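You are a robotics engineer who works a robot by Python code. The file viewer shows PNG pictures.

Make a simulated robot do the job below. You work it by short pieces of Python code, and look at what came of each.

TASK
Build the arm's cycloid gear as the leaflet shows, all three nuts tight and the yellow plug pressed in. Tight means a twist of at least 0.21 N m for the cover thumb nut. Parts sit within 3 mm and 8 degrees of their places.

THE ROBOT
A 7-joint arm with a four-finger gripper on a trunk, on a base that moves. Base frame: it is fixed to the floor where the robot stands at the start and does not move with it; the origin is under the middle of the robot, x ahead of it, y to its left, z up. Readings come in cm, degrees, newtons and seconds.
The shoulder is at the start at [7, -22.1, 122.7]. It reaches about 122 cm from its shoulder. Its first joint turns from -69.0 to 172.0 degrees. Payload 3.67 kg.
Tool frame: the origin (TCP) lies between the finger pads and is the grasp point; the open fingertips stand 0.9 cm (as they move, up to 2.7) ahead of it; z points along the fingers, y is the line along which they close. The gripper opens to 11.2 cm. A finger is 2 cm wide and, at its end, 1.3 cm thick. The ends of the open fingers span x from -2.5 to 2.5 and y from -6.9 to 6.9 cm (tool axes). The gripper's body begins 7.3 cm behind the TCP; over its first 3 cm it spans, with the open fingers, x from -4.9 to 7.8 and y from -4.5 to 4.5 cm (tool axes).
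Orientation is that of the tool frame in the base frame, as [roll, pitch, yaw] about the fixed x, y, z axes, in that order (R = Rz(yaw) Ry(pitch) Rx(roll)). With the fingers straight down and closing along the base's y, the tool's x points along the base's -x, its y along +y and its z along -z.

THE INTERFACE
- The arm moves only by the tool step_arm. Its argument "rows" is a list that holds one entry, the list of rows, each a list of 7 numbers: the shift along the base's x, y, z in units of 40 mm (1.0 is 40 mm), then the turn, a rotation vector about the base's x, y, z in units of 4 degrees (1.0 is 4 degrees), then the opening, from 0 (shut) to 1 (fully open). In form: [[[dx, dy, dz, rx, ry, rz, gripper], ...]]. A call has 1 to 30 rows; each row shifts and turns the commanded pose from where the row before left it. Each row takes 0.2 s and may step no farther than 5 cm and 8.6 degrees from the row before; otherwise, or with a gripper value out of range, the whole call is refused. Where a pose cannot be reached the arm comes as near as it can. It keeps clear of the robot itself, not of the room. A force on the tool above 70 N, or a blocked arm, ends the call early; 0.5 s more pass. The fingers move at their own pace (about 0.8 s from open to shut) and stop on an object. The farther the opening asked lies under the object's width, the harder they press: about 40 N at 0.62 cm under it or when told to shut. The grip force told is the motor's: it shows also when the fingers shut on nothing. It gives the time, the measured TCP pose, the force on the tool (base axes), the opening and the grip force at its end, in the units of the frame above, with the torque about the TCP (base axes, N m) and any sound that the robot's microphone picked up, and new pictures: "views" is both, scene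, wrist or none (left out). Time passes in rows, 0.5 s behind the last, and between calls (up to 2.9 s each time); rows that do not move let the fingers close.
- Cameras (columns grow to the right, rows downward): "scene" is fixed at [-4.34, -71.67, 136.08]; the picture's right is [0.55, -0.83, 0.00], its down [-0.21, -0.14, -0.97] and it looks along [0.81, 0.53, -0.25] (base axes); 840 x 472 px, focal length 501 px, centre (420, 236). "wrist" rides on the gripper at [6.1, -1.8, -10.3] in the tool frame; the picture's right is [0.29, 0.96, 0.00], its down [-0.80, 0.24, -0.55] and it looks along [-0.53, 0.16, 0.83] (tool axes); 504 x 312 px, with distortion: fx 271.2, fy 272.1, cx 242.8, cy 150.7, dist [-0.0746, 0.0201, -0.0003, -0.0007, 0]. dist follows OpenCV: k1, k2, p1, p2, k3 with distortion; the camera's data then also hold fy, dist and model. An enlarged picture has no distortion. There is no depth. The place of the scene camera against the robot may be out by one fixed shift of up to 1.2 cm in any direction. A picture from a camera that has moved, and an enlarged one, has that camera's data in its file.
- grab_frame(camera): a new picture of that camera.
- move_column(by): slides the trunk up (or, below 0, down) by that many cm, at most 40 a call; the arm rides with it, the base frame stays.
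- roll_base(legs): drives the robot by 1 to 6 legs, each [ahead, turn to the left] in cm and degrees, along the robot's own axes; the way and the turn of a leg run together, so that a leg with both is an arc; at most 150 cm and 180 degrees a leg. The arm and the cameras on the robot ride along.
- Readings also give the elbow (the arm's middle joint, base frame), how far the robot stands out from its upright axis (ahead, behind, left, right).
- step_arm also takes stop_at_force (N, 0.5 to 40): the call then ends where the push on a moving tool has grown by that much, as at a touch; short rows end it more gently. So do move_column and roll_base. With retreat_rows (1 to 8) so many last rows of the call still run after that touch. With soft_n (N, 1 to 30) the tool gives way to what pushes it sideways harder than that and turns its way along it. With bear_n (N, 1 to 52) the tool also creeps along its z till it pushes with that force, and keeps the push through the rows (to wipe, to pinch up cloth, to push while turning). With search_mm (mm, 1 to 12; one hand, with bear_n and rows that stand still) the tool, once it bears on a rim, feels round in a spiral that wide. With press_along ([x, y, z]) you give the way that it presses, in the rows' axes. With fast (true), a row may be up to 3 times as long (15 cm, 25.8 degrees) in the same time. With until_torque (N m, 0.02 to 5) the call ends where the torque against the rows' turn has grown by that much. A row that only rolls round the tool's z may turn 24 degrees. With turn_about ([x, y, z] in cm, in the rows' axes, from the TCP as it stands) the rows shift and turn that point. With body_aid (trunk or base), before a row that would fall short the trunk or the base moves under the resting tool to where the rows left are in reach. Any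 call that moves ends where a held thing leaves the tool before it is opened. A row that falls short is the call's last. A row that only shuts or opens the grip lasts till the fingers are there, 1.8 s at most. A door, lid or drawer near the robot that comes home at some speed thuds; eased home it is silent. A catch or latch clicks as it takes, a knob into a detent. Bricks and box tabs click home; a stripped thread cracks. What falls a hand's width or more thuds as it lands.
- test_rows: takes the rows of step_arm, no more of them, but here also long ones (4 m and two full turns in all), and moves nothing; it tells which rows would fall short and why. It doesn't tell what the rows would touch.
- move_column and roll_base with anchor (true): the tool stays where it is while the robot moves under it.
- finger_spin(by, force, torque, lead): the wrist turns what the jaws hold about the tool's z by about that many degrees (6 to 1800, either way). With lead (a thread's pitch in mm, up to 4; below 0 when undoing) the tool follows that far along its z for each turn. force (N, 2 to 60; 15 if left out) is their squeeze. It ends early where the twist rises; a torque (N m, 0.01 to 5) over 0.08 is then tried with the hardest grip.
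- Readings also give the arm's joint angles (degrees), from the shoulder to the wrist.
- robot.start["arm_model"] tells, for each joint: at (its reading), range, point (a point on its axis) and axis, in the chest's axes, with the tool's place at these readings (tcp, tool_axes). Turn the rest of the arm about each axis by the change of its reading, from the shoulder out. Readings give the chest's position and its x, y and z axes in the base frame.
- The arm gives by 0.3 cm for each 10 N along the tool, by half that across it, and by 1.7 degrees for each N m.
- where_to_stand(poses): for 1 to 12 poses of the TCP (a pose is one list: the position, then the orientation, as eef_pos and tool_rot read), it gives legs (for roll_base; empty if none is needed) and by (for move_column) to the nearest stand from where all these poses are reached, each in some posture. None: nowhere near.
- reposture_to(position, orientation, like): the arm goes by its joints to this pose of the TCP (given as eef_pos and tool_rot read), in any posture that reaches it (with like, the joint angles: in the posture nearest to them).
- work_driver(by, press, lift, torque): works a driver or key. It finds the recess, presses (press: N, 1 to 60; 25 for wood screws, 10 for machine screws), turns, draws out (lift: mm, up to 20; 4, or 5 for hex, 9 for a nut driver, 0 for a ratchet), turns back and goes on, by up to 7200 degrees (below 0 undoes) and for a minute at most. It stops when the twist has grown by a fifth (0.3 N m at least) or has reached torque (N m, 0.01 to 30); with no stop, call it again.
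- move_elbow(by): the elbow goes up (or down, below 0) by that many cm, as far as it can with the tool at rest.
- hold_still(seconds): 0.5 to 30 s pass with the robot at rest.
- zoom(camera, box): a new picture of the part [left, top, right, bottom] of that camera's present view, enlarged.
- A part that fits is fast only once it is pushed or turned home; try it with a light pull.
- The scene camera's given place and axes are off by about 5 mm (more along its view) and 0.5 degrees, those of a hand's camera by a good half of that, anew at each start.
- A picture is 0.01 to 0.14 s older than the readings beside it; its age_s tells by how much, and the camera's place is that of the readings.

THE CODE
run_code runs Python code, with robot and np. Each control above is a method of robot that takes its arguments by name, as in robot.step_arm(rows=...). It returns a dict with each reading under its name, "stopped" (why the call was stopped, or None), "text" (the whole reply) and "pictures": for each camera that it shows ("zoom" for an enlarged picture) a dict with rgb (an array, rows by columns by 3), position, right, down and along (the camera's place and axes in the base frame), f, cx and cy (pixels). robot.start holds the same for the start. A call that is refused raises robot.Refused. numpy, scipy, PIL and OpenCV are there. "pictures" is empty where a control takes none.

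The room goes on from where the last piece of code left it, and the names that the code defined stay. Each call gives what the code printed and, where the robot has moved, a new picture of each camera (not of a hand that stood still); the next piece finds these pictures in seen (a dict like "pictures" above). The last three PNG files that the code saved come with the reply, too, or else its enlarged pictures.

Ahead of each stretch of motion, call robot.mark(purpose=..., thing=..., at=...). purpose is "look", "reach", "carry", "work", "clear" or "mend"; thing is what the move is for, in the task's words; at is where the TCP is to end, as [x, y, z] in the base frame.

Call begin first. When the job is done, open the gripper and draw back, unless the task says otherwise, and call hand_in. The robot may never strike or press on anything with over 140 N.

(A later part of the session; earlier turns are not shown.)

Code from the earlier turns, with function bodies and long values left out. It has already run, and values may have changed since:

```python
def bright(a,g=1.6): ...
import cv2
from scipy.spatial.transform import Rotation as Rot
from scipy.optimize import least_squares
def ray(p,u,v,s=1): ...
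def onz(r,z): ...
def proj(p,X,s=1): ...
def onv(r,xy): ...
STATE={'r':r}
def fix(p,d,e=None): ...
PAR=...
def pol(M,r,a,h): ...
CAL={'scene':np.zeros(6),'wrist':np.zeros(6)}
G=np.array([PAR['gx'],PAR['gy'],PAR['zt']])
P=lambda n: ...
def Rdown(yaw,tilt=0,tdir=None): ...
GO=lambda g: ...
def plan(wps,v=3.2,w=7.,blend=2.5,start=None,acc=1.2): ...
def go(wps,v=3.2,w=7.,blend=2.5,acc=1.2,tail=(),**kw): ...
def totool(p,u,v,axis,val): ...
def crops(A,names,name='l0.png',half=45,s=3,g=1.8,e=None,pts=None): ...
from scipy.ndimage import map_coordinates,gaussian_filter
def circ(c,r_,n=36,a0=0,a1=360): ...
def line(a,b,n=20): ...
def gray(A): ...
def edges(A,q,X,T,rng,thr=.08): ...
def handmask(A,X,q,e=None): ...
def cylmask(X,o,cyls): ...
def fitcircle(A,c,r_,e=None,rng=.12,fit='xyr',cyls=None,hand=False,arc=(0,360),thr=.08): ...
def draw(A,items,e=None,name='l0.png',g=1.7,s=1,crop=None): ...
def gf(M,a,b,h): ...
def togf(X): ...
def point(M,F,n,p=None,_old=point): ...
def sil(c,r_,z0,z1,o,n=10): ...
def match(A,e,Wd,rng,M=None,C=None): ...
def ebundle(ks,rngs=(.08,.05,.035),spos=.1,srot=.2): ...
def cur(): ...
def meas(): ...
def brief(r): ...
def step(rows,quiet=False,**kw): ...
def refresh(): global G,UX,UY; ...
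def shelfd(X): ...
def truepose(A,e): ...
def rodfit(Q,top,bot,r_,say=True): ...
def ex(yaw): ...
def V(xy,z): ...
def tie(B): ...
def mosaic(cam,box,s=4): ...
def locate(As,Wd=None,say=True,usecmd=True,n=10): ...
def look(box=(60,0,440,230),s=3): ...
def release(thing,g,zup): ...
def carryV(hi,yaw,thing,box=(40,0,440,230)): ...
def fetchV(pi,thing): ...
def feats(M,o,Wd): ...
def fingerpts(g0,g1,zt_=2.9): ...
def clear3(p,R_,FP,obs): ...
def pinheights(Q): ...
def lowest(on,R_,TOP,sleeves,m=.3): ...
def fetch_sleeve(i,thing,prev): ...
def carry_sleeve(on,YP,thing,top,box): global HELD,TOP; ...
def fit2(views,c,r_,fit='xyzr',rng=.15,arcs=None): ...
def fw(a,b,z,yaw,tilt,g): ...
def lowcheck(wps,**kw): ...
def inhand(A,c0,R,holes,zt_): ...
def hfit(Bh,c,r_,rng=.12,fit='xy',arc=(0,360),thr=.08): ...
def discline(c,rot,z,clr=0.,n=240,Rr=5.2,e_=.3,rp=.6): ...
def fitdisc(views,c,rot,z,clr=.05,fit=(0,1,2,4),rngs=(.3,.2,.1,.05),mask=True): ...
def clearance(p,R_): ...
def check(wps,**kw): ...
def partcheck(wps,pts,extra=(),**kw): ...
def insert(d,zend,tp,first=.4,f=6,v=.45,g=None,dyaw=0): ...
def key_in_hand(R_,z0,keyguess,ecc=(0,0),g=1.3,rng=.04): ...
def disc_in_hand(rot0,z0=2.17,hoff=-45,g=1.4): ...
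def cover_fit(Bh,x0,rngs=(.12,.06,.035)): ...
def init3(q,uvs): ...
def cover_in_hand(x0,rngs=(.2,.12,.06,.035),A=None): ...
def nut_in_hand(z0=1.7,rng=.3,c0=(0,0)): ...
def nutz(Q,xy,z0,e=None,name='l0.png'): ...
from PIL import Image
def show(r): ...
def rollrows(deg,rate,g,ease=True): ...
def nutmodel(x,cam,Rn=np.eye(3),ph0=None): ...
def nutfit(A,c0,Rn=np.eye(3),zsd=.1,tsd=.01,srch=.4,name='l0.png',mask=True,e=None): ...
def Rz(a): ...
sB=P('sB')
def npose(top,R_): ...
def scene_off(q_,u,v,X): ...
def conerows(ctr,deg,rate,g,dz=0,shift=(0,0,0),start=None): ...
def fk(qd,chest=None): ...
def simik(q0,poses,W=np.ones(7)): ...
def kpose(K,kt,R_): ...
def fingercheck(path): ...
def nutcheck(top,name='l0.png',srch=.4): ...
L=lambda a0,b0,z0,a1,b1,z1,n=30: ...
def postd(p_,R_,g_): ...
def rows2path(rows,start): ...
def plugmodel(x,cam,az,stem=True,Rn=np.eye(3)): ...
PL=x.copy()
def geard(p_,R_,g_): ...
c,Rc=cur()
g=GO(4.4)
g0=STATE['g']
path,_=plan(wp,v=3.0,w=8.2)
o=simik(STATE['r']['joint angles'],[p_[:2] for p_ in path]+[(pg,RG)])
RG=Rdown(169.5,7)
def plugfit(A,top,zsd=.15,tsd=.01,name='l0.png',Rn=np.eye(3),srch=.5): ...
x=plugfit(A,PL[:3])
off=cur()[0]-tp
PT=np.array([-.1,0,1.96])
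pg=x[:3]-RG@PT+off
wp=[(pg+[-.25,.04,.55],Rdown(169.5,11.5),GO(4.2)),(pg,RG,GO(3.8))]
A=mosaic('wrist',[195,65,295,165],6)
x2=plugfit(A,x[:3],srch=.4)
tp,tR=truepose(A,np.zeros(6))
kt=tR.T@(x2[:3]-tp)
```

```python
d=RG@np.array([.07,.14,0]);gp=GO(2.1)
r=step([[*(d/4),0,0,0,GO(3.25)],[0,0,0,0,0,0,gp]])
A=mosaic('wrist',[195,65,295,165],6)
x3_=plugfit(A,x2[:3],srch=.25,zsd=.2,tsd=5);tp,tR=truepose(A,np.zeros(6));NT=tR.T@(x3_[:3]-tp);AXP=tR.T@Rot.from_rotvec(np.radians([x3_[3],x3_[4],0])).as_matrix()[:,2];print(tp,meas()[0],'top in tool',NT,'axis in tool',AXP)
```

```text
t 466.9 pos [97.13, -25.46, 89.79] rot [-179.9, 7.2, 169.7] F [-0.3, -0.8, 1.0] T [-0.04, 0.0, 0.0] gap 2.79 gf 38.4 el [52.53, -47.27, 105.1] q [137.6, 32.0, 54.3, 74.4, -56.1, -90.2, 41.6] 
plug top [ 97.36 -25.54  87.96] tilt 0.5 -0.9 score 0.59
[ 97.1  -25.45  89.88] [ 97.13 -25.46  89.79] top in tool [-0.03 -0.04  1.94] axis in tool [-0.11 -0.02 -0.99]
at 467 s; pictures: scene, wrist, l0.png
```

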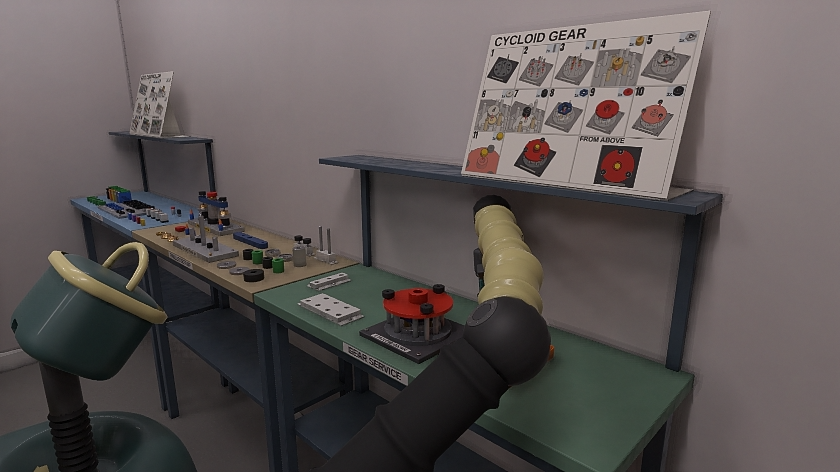

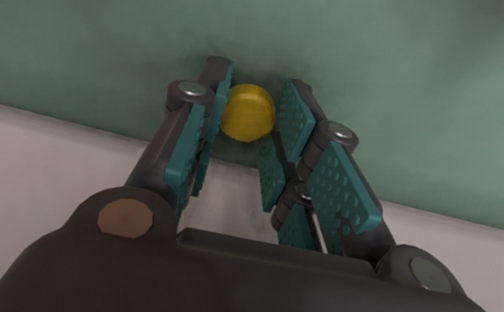

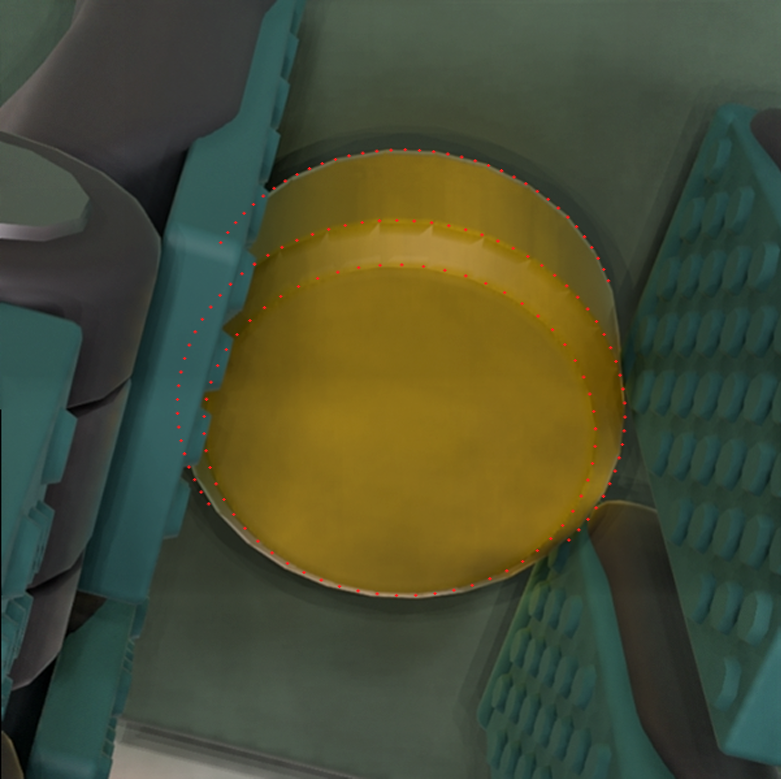

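```python
RP=Rz(45)@RG;c,Rc=cur();g=STATE['g'];GH=V(G,96.13)
off=np.array([.1,-.03,.15])
ph=npose(V(G,99.65),RP)+off
R3=Rz(12)@Rdown(169.5,22)
wp=[(c+[-.5,.1,1.1],Rdown(169.5,13),g),fw(18.3,-6.9,89.2,169.5,21,g),fw(14.3,-6.8,92.8,169.5,28,g),(npose(V(gf(PAR,8.5,-4.5,0),100.),R3),R3,g),(ph,RP,g)]
check(wp,v=3.0,w=7);lowcheck(wp,v=3.0,w=7);path,_=plan(wp,v=3.0,w=7)
print([geard(*p_) for p_ in path])
print([(togf(p_+R_@(NT+[.25,0,2])).round(1).tolist(),round(float((p_+R_@(NT+[.25,0,2]))[2]),1)) for p_,R_,_ in path])
print(simik(STATE['r']['joint angles'],[p_[:2] for p_ in path])[-1])
```

```text
rows 15 clearance wrist/body/wall [1.66 2.73 1.13] every row is in reach
(19.5 -7.0 87.0|1.1) (19.3 -7.0 87.6|1.7) (18.4 -6.9 88.2|1.7) (16.5 -6.9 89.6|1.8) (14.5 -6.7 91.5|3.5) (12.5 -6.0 93.6|3.8) (10.6 -5.2 95.9|3.7) (8.8 -4.4 97.7|2.7) (7.1 -3.5 98.2|2.8) (5.4 -2.6 98.2|3.1) (3.8 -1.8 98.3|3.5) (2.2 -1.0 98.4|4.0) (1.0 -0.4 98.5|4.4) (0.4 -0.1 98.5|4.7) (0.1 0.1 98.5|4.8) 
[3.0, 2.4, 1.2, 1.7, 2.4, 2.6, 2.1, 2.6, 3.3, 2.3, 2.2, 2.3, 2.3, 2.4, 2.4]
[([19.5, -7.0], 86.4), ([19.3, -7.0], 87.1), ([18.6, -7.0], 88.0), ([16.8, -6.9], 89.6), ([14.8, -6.7], 91.6), ([12.8, -6.0], 93.7), ([10.9, -5.2], 95.9), ([9.0, -4.4], 97.6), ([7.3, -3.5], 98.0), ([5.6, -2.6], 97.9), ([3.9, -1.8], 97.9), ([2.2, -1.0], 97.8), ([1.0, -0.5], 97.8), ([0.3, -0.1], 97.8), ([0.1, -0.0], 97.8)]
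(array([147.07,  35.69,  66.92,  88.66, -47.46, -97.9 ,  14.45]), array([ 45.26, -49.81, 109.07]))
at 467 s; pictures: scene, wrist
```

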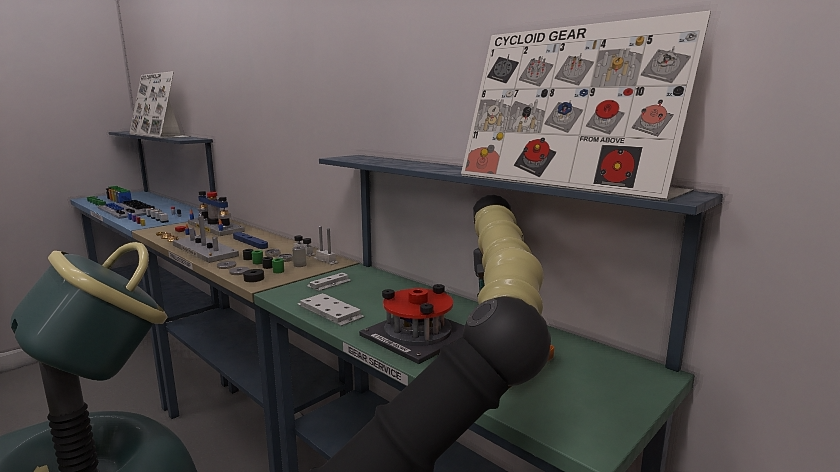

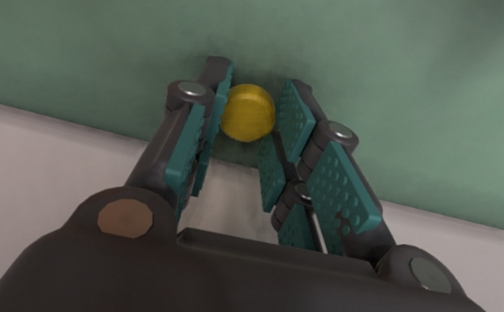

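```python
wp[1]=fw(18.3,-6.9,89.45,169.5,20.5,g);check(wp,v=3.0,w=7)
robot.mark(purpose='carry',thing='yellow plug',at=[float(v_) for v_ in npose(V(G,97.4),RP)])
r=go(wp,v=3.0,w=7)
A=mosaic('wrist',[185,15,310,165],6);tp,tR=truepose(A,np.zeros(6))
x4=plugfit(A,tp+tR@NT,srch=.12,zsd=.05,tsd=5,name=None);print(tp,meas()[0],cur()[0],'top in tool',tR.T@(x4[:3]-tp),'axis in tool',tR.T@Rot.from_rotvec(np.radians([x4[3],x4[4],0])).as_matrix()[:,2])
draw(A,[circ(GH,1.1,40)[0],circ(GH,1.95,60)[0]],g=1.3,name='l0.png',s=1.2)
Q=mosaic('scene',[395,265,445,310],6);qs=fix(Q,CAL['scene']);u0,v0=proj(qs,V(G,97.5))[0]
draw(Q,[circ(GH,1.1,40)[0],circ(GH,1.95,60)[0],circ(x4[:3],1.29,40)[0]],g=1.8,name='l1.png',s=4,crop=(u0-110,v0-100,u0+110,v0+110));print(u0,v0)
```

```text
rows 15 clearance wrist/body/wall [1.43 2.71 1.13] every row is in reach
t 470.4 pos [79.34, -15.15, 101.3] rot [179.7, 6.9, -145.6] F [-0.1, -0.4, -0.4] T [0.04, -0.03, -0.01] gap 2.79 gf 38.8 el [45.65, -50.0, 109.04] q [146.7, 35.6, 67.2, 88.8, -47.5, -97.8, 14.7] 
plug top [ 79.7  -15.16  99.35] tilt 0.3 0.3 score 0.64
[ 79.44 -15.32 101.33] [ 79.34 -15.15 101.3 ] [ 79.33 -15.28 101.72] top in tool [-0.07 -0.02  2.01] axis in tool [-0.12 -0.   -0.99]
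406.8980918338757 226.19011871431246
at 470 s; pictures: scene, wrist, l0.png, l1.png
```

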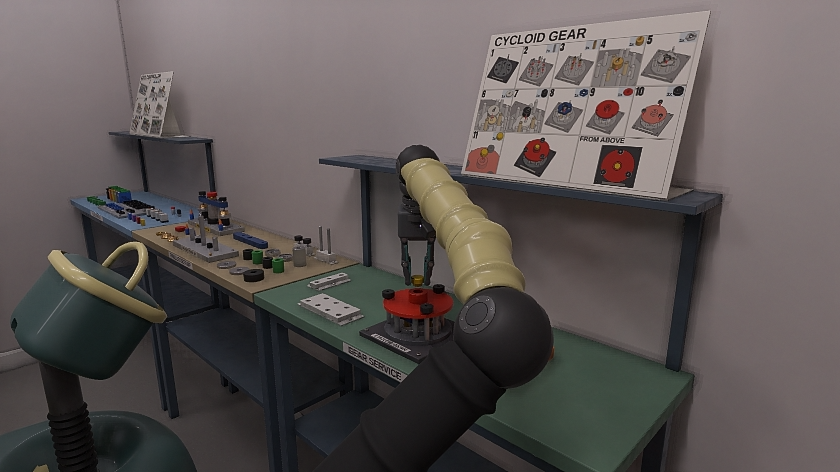

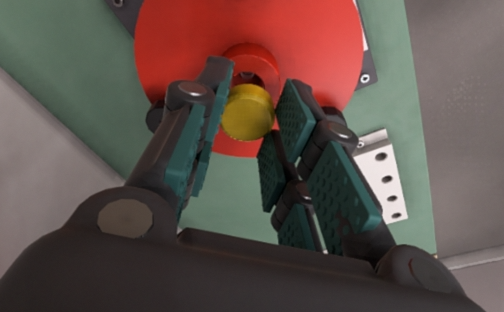

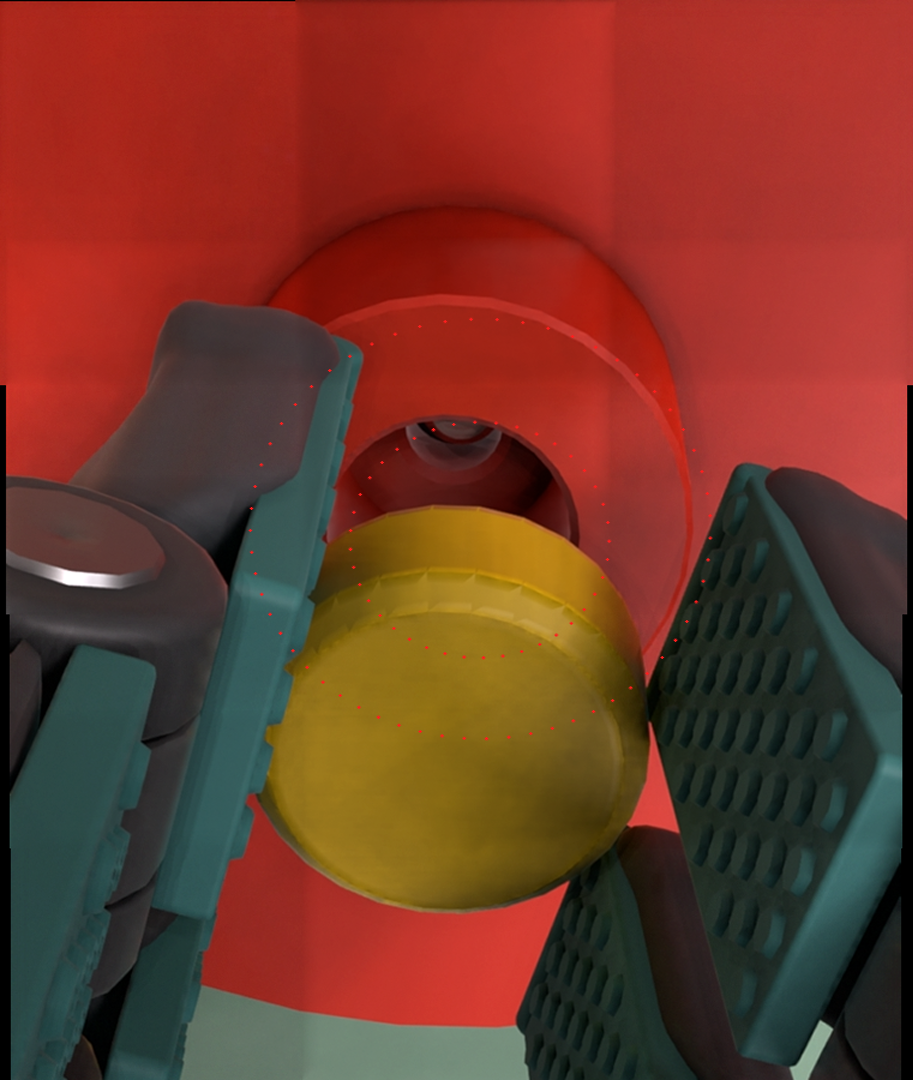

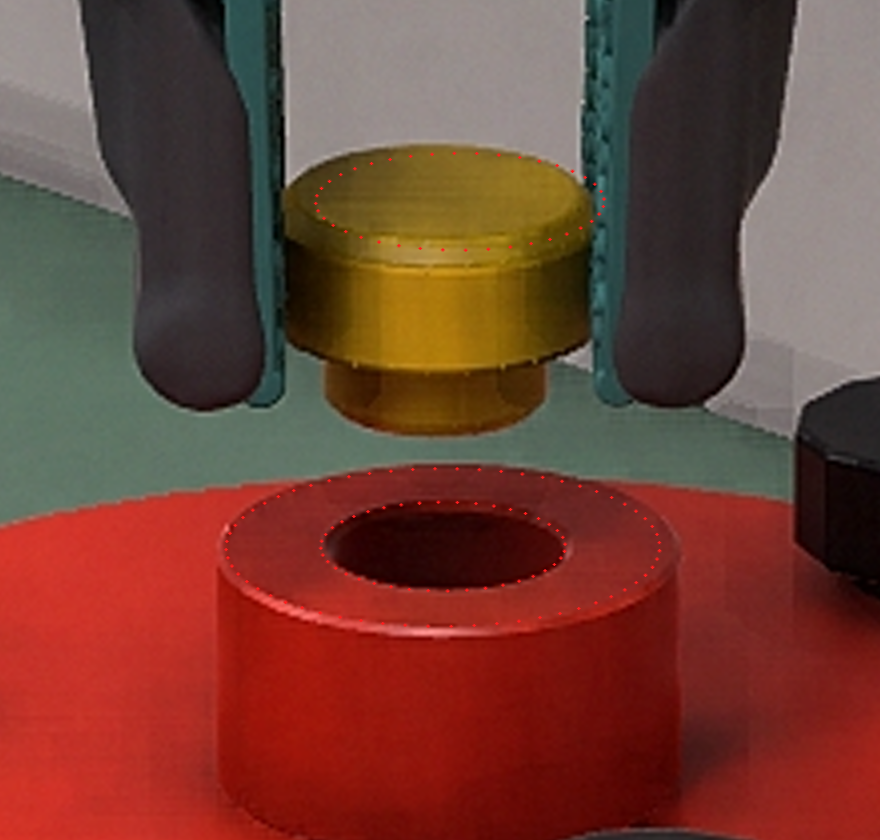

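```python
q=fix(A,CAL['wrist'])
def sp(u,v): return (u0-110+u/4,v0-100+v/4)
b_=scene_off(qs,*sp(449,545),GH);s_=scene_off(qs,*sp(435.5,395),GH);t_=scene_off(qs,*sp(437,192),GH);print('bore',b_,'stem',s_,'top',t_)
dz=t_[1]-b_[1];print('top above hub',dz)
zh=x4[2]-dz
c_=onz(ray(q,450,535,1.2),zh);print(c_)
f1=fitcircle(A,V(c_,zh),1.1,rng=.05,fit='xy',arc=(214-80,214+55),thr=.02);f2=fitcircle(A,V(c_,zh-.1),2.08,rng=.05,fit='xyr',arc=(214-100,214+25),thr=.02);f3=fitcircle(A,V(c_,zh),1.98,rng=.05,fit='xyr',arc=(214-100,214+25),thr=.02);print(f1,f2,f3)
draw(A,[circ(f1[0][:3],f1[0][3],60)[0],circ(f2[0][:3],f2[0][3],80)[0],circ(f3[0][:3],f3[0][3],80)[0]],g=1.3,name='l0.png',s=2,crop=(180,150,640,560))
print('offset',f1[0][:2]-x4[:2],f2[0][:2]-x4[:2])
```

```text
bore (np.float64(0.078), np.float64(96.114), array([ 0.56, -0.83,  0.  ])) stem (np.float64(-0.04), np.float64(97.548), array([ 0.56, -0.83,  0.  ])) top (np.float64(-0.022), np.float64(99.472), array([ 0.56, -0.83,  0.  ]))
top above hub 3.35799999999999
[ 79.65 -15.3   95.99]
(array([ 79.67, -15.29,  95.99,   1.1 ]), 70, 0.32) (array([ 79.71, -15.27,  95.89,   2.1 ]), 72, 0.25) (array([ 79.7 , -15.28,  95.99,   2.03]), 72, 0.24)
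offset [-0.03 -0.13] [ 0.01 -0.1 ]
at 470 s; pictures: l0.png
```

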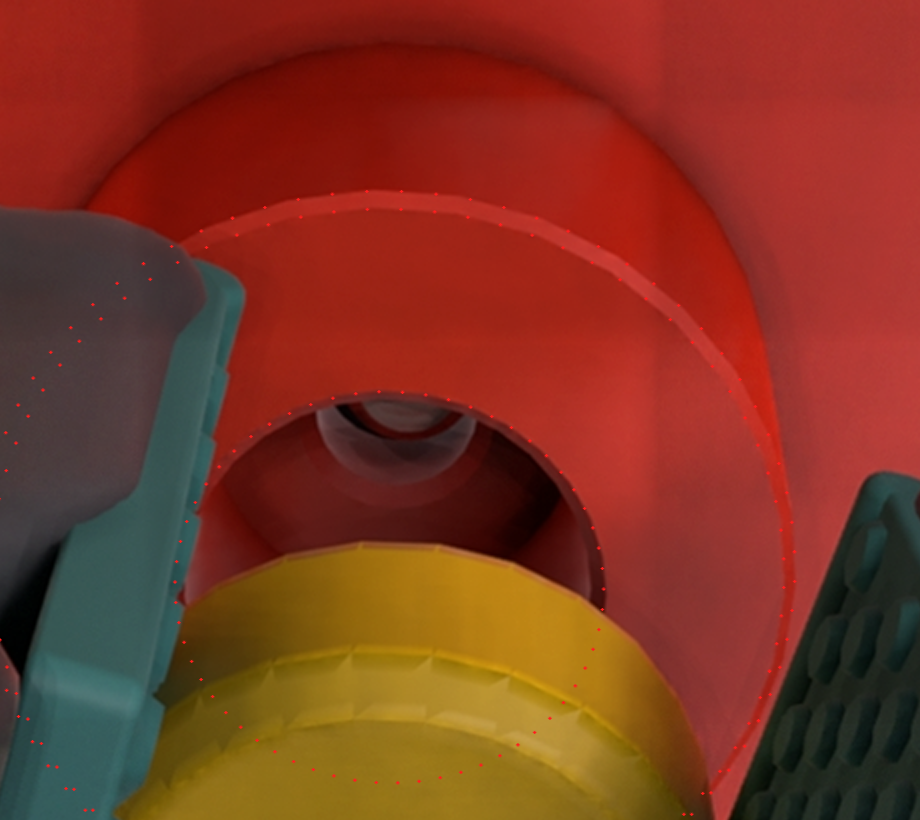

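```python
c,Rc=cur();d=np.array([.01,-.125,0])
r=go([(c+d-[0,0,.8],Rc,None),(c+d-[0,0,2.15],Rc,None)],v=.3,acc=.4,blend=.2,stop_at_force=10)
def plugview(name='l1.png'):
    Q=mosaic('scene',[395,265,445,310],6);qs=fix(Q,CAL['scene']);u0,v0=proj(qs,V(G,97.))[0];Gc=G[:2]+np.array([.56,-.83])*.078
    az=np.degrees(np.arctan2(*(qs['position']-GH)[1::-1]));best=None
    for z0 in np.arange(97.2,98.4,.1):
        y=np.array([z0,0.])
        def mod(y):
            c_=V(Gc+np.array([.56,-.83])*y[1],y[0]);F=[circ(c_-[0,0,.2],1.49,30,az-60,az+60),circ(c_-[0,0,1.19],1.49,30,az-60,az+60),circ(c_,1.29,30,az+125,az+235)]
            return np.concatenate([f[0] for f in F]),np.concatenate([f[1] for f in F])
        for rg in(.1,.06):
            X,T=mod(y);m_,n_,ok=edges(Q,qs,X,T,rg,.03)
            if ok.sum()<10: break
            s=least_squares(lambda w_:np.r_[((proj(qs,mod(w_)[0])-m_)*n_).sum(1)[ok],w_[1]*10],y,loss='cauchy',f_scale=.5);y=s.x
        else:
            sc_=np.exp(-s.fun[:-1]**2/.3).sum()/len(X)
            if best is None or sc_>best[0]: best=(sc_,y,mod(y)[0])
    print('plug top z %.3f lateral %.2f score %.2f'%(*best[1],best[0]))
    draw(Q,[best[2][::2]],g=1.8,name=name,s=4,crop=(u0-110,v0-90,u0+110,v0+100))
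plugview()
```

```text
t 472.8 pos [79.37, -15.32, 99.75] rot [179.9, 7.2, -145.7] F [0.0, 0.7, 1.0] T [0.0, -0.02, 0.01] gap 2.79 gf 38.7 el [45.22, -50.37, 108.64] q [146.6, 36.5, 66.3, 91.0, -48.1, -95.9, 15.2] STOP stopped in row 8: the force on the tool changed by as much as was asked; the commanded pose now lies on the row's line, as far along as the tool got
   > stopped in row 8: the force on the tool changed by as much as was asked; the commanded pose now lies on the row's line, as far along as the tool got
plug top z 97.334 lateral -0.11 score 0.39
at 473 s; pictures: scene, wrist, l1.png
```

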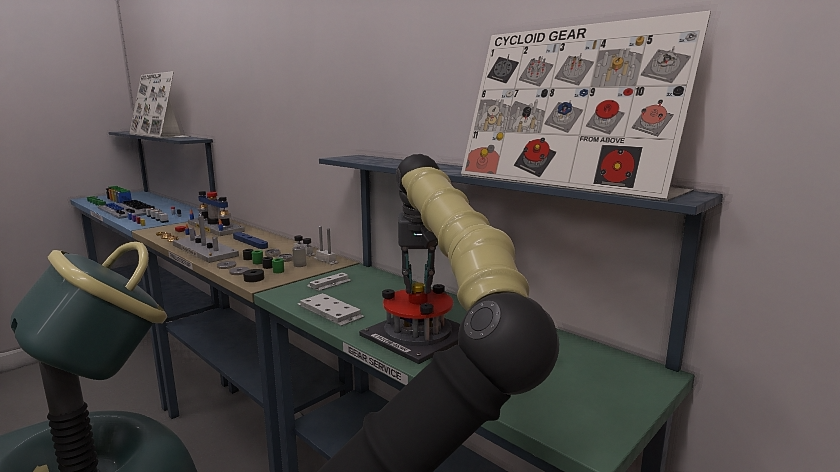

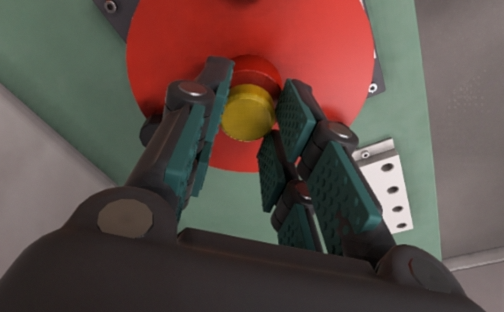

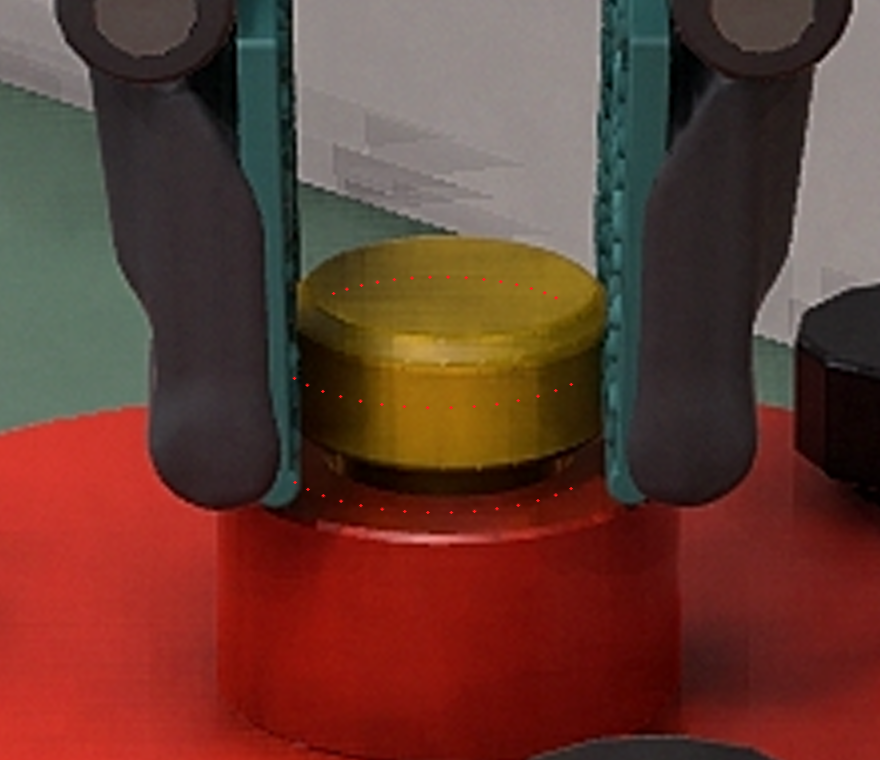

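```python
robot.mark(purpose='work',thing='yellow plug',at=[79.37,-15.32,99.3])
g=STATE['g']
r=step([[0,0,-.13/4,0,0,0,g]]*10+[[0,0,0,0,0,0,g]]*2,stop_at_force=36)
def plugview(name='l1.png'):
    Q=mosaic('scene',[395,265,445,310],6);qs=fix(Q,CAL['scene']);u0,v0=proj(qs,V(G,97.))[0];Gc=G[:2]+np.array([.56,-.83])*.078
    im=Q['rgb'].astype(float);yel=(im[...,1]-im[...,2])/(im.sum(2)+30);uc=int(round(proj(qs,V(Gc,97.3))[0][0]));col=yel[:,uc-3:uc+4].mean(1)
    vs=np.arange(int(v0)-70,int(v0)+30);on=vs[col[vs]>.15];vt=on.min();vt=vt-(col[vt]-.15)/(col[vt]-col[vt-1])
    h=V(Gc,0)-V(qs['position'],0);h/=np.linalg.norm(h);z=onv(ray(qs,uc,vt),V(Gc,0)+1.29*h)[2];print('plug top z %.3f (home %.2f)'%(z,96.114+1.2))
    az=np.degrees(np.arctan2(*(qs['position']-GH)[1::-1]))
    draw(Q,[circ(V(Gc,96.114),1.49,14,az-60,az+60)[0]],g=1.8,name=name,s=4,crop=(u0-110,v0-90,u0+110,v0+100))
plugview()
```

```text
t 475.3 pos [79.32, -15.23, 99.51] rot [-180.0, 7.7, -145.7] F [3.0, 3.8, 18.9] T [0.04, -0.09, 0.03] gap 2.79 gf 38.5 el [45.13, -50.72, 108.59] q [146.7, 36.8, 66.0, 91.7, -48.3, -95.0, 15.3] 
   > mean force: [3.16, 3.59, 18.74]
   > heard: snap
plug top z 97.324 (home 97.31)
at 475 s; pictures: scene, wrist, l1.png
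```

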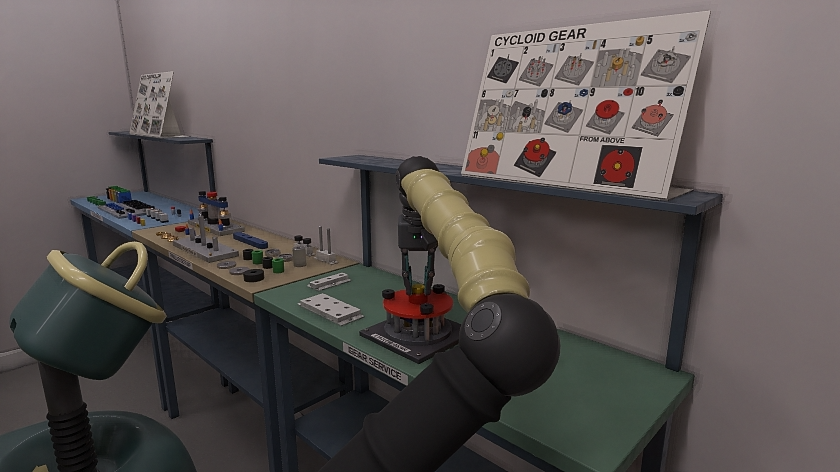

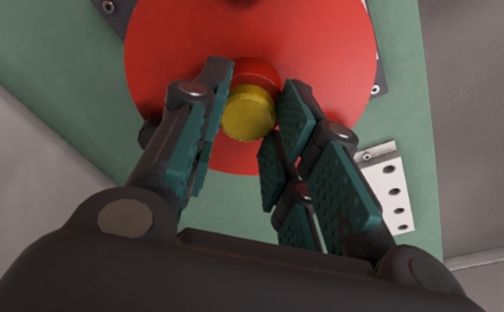

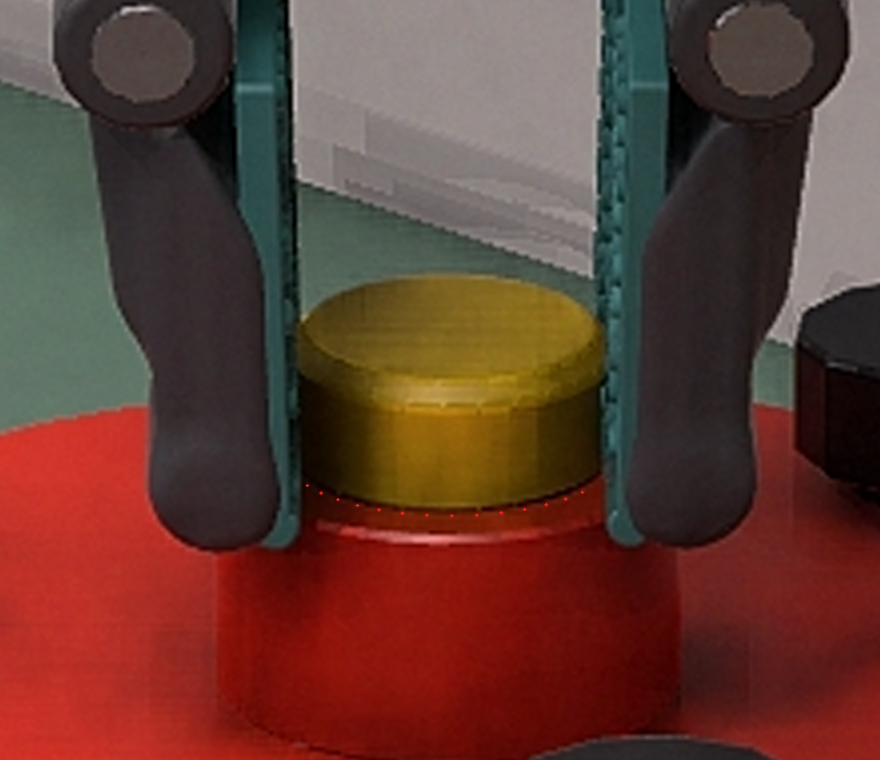

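```python
r=step([[0,0,.3/4,0,0,0,g],[0,0,.35/4,0,0,0,g],[0,0,.25/4,0,0,0,g],[0,0,.12/4,0,0,0,g],[0,0,.08/4,0,0,0,g]]+[[0,0,0,0,0,0,g]]*2)
plugview()
```

```text
t 476.8 pos [79.35, -15.23, 99.52] rot [179.8, 7.3, -145.7] F [1.7, 3.2, -3.3] T [0.1, -0.05, -0.04] gap 2.79 gf 38.3 el [44.96, -50.48, 108.53] q [146.8, 36.6, 65.8, 91.5, -47.9, -95.3, 15.2] 
   > mean force: [0.91, 3.27, -3.7]
plug top z 97.334 (home 97.31)
at 477 s; pictures: scene, wrist, l1.png
```

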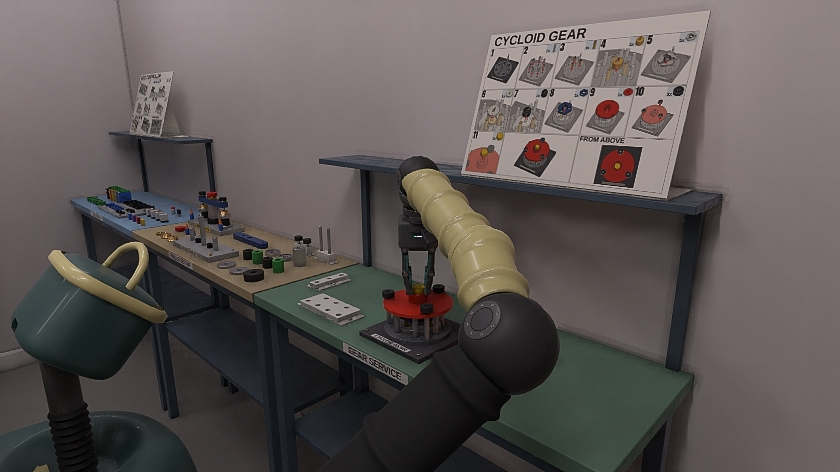

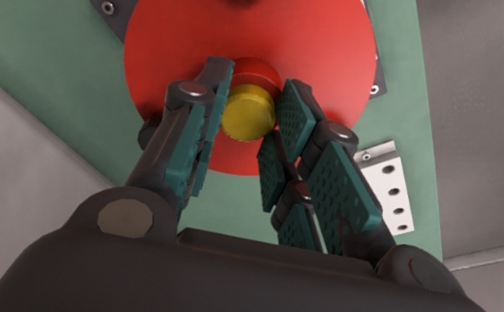

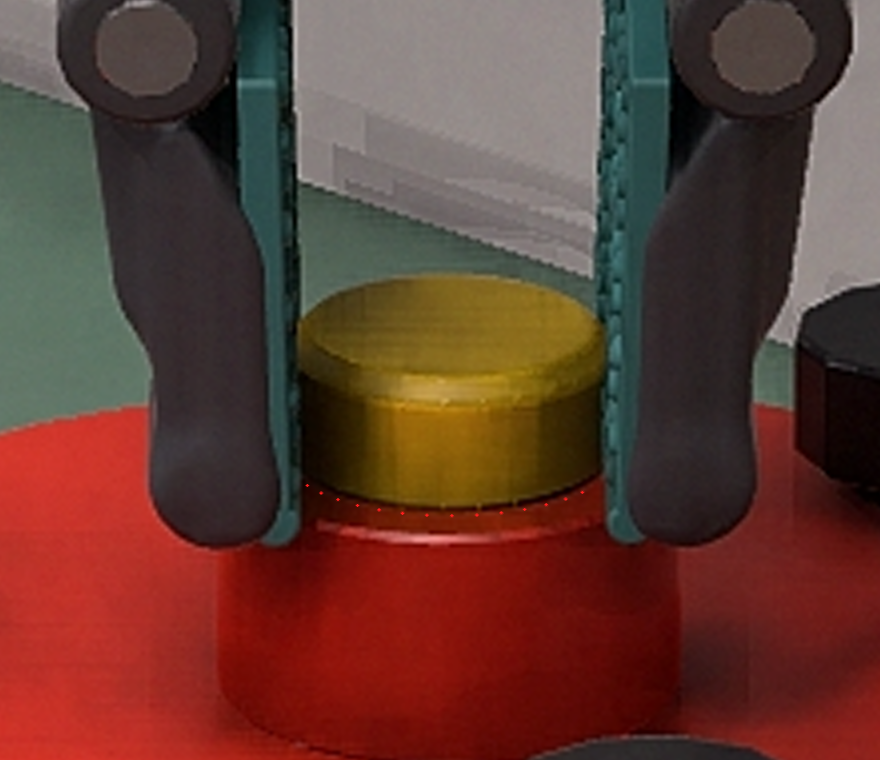

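```python
c,Rc=cur();pe=np.array([68.,-13.,111.])
robot.mark(purpose='clear',thing='yellow plug',at=[float(v_) for v_ in pe])
wp=[(c+[-.2,-.1,3.2],Rc,GO(5.5)),(pe,Rc,1.0)]
g0=STATE['g'];STATE['g']=GO(4.6);ok_=check(wp,v=3.0,w=7);STATE['g']=g0
step([[0,0,0,0,0,0,GO(4.6)]],quiet=True)
r=go(wp,v=3.0,w=7)
Q=mosaic('scene',[355,270,480,365],6);qs=fix(Q,CAL['scene'])
for nm in('sL','sB','sR'): print(nm,nutz(Q,P(nm)[:2],95.55,name=None))
plugview(name=None)
Image.fromarray(cv2.resize(bright(Q['rgb'],1.8),None,fx=1.6,fy=1.6,interpolation=cv2.INTER_CUBIC)).save('l0.png')
W=mosaic('wrist',[120,60,400,260],3);Image.fromarray(bright(W['rgb'],1.4)).save('l1.png')
```

```text
rows 9 clearance wrist/body/wall [ 7.29  4.93 18.05] every row is in reach
t 480.5 pos [67.98, -12.95, 110.89] rot [180.0, 6.9, -145.3] F [1.0, -1.0, 0.2] T [0.04, -0.03, -0.02] gap 11.02 gf 0.1 el [38.98, -49.21, 113.22] q [156.5, 34.9, 69.7, 89.9, -39.1, -104.3, 19.6] 
sL (95.525, 1.2, 0.67)
sB (95.735, 14.8, 0.19)
sR (95.616, 15.0, 0.15)
plug top z 97.378 (home 97.31)
at 480 s; pictures: scene, wrist, l0.png, l1.png
```

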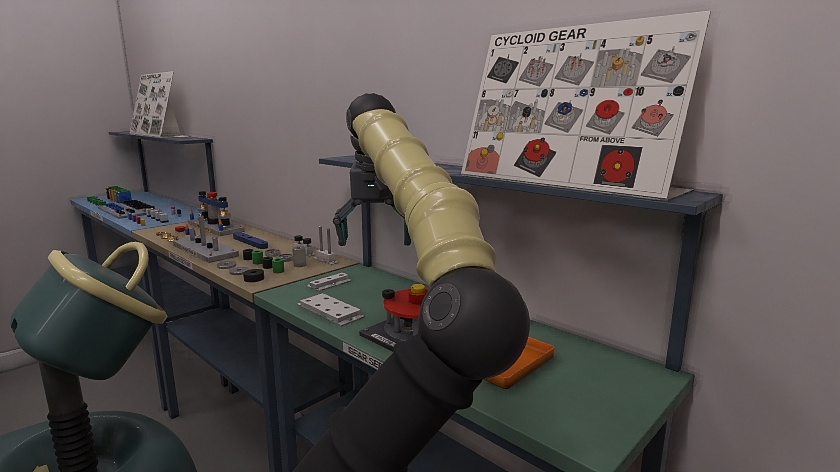

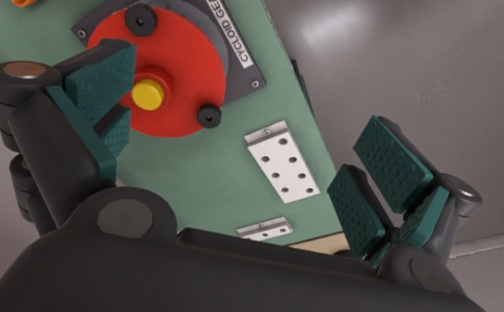

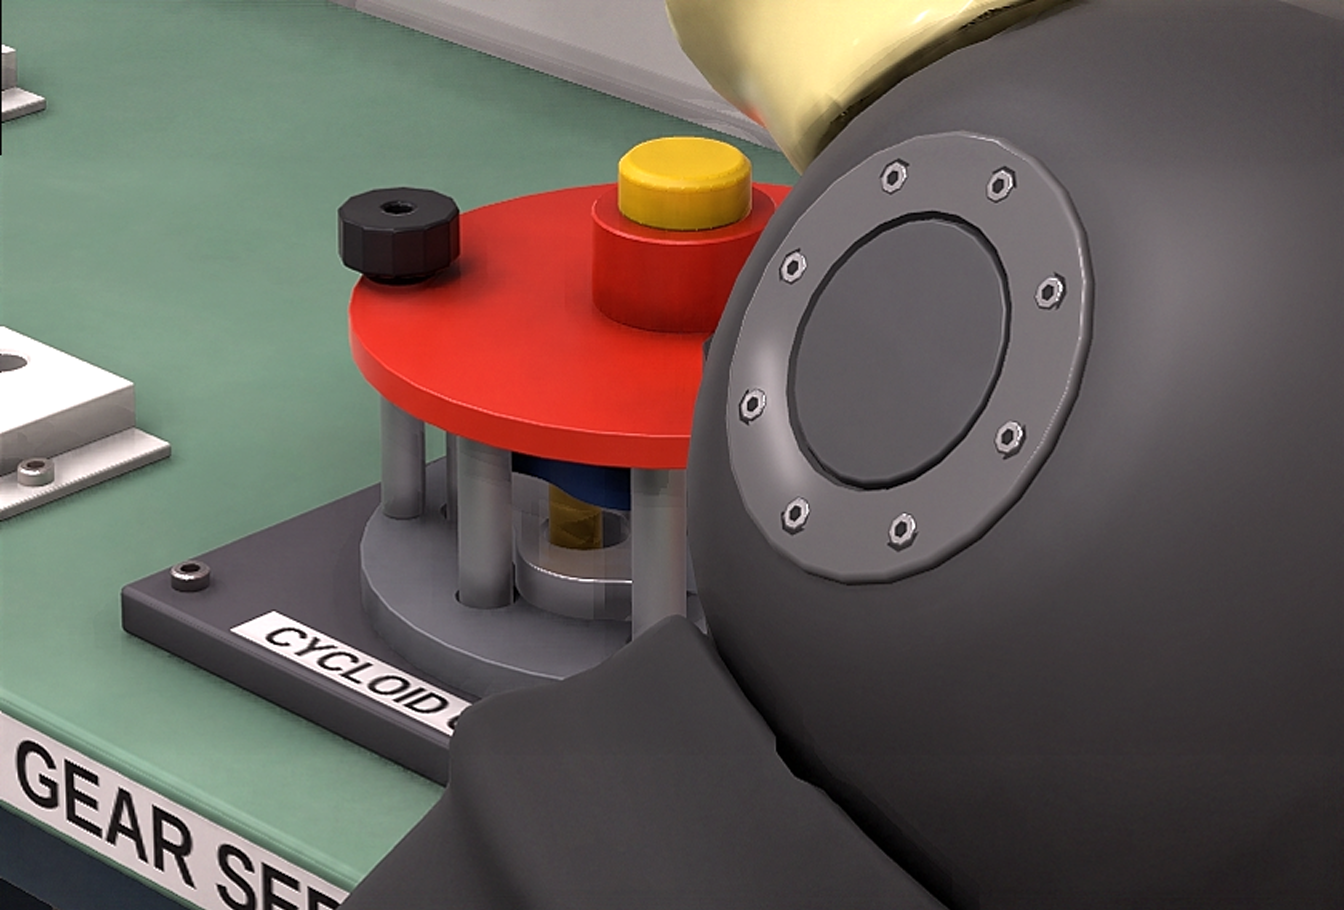

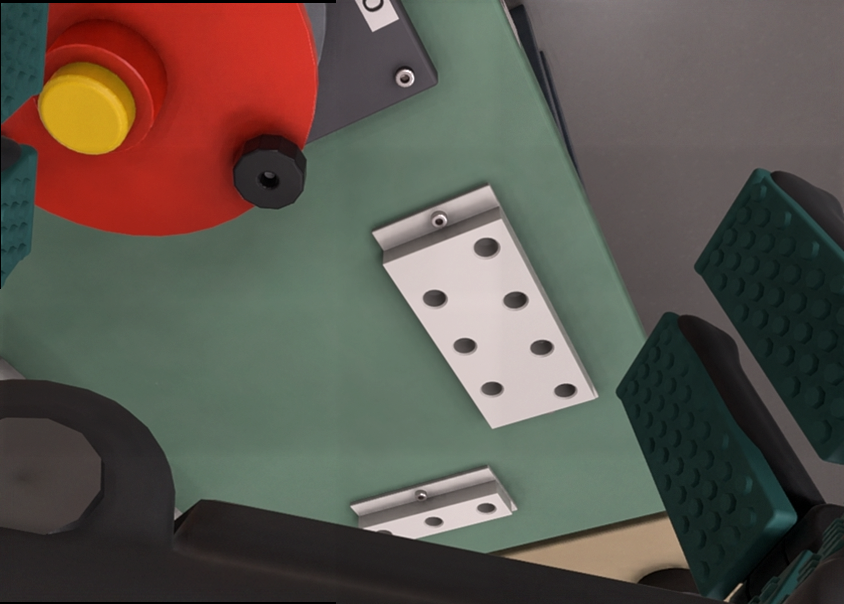

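```python
plugview('l0.png')
W=mosaic('wrist',[100,0,240,140],6);x_=nutfit(W,V(P('sR'),95.53),zsd=.3,name=None);x_=nutfit(W,V(P('sL'),95.53),zsd=.3,name=None)
Image.fromarray(bright(W['rgb'],1.4)).save('l1.png')
```

```text
plug top z 97.376 (home 97.31)
nut top [ 75.35 -20.37  95.42] phase 24.9 tilt 0.0 -0.0 score 0.84
nut top [77.47 -8.94 95.43] phase 1.3 tilt -0.0 0.0 score 0.82
at 480 s; pictures: l0.png, l1.png
```

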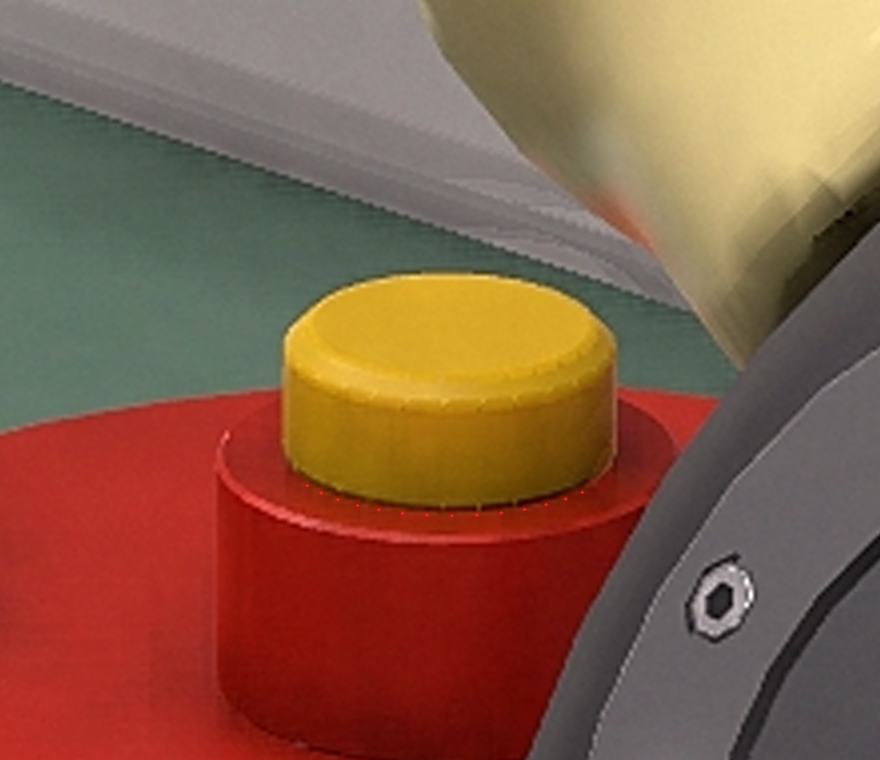

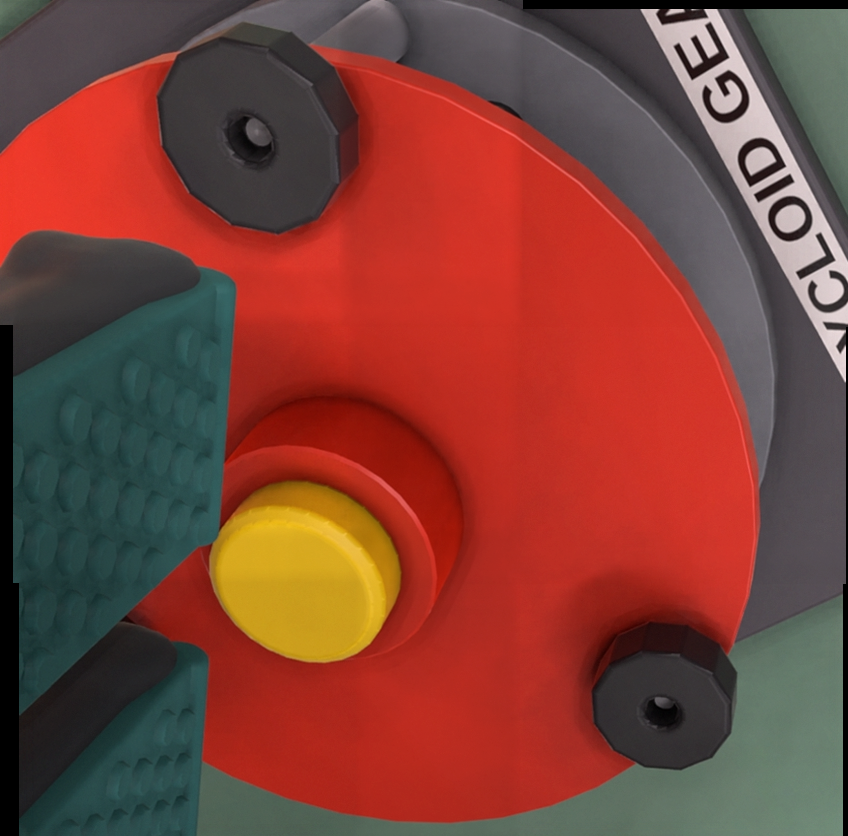

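Request:
hand_in()

```text
Handed in.
```

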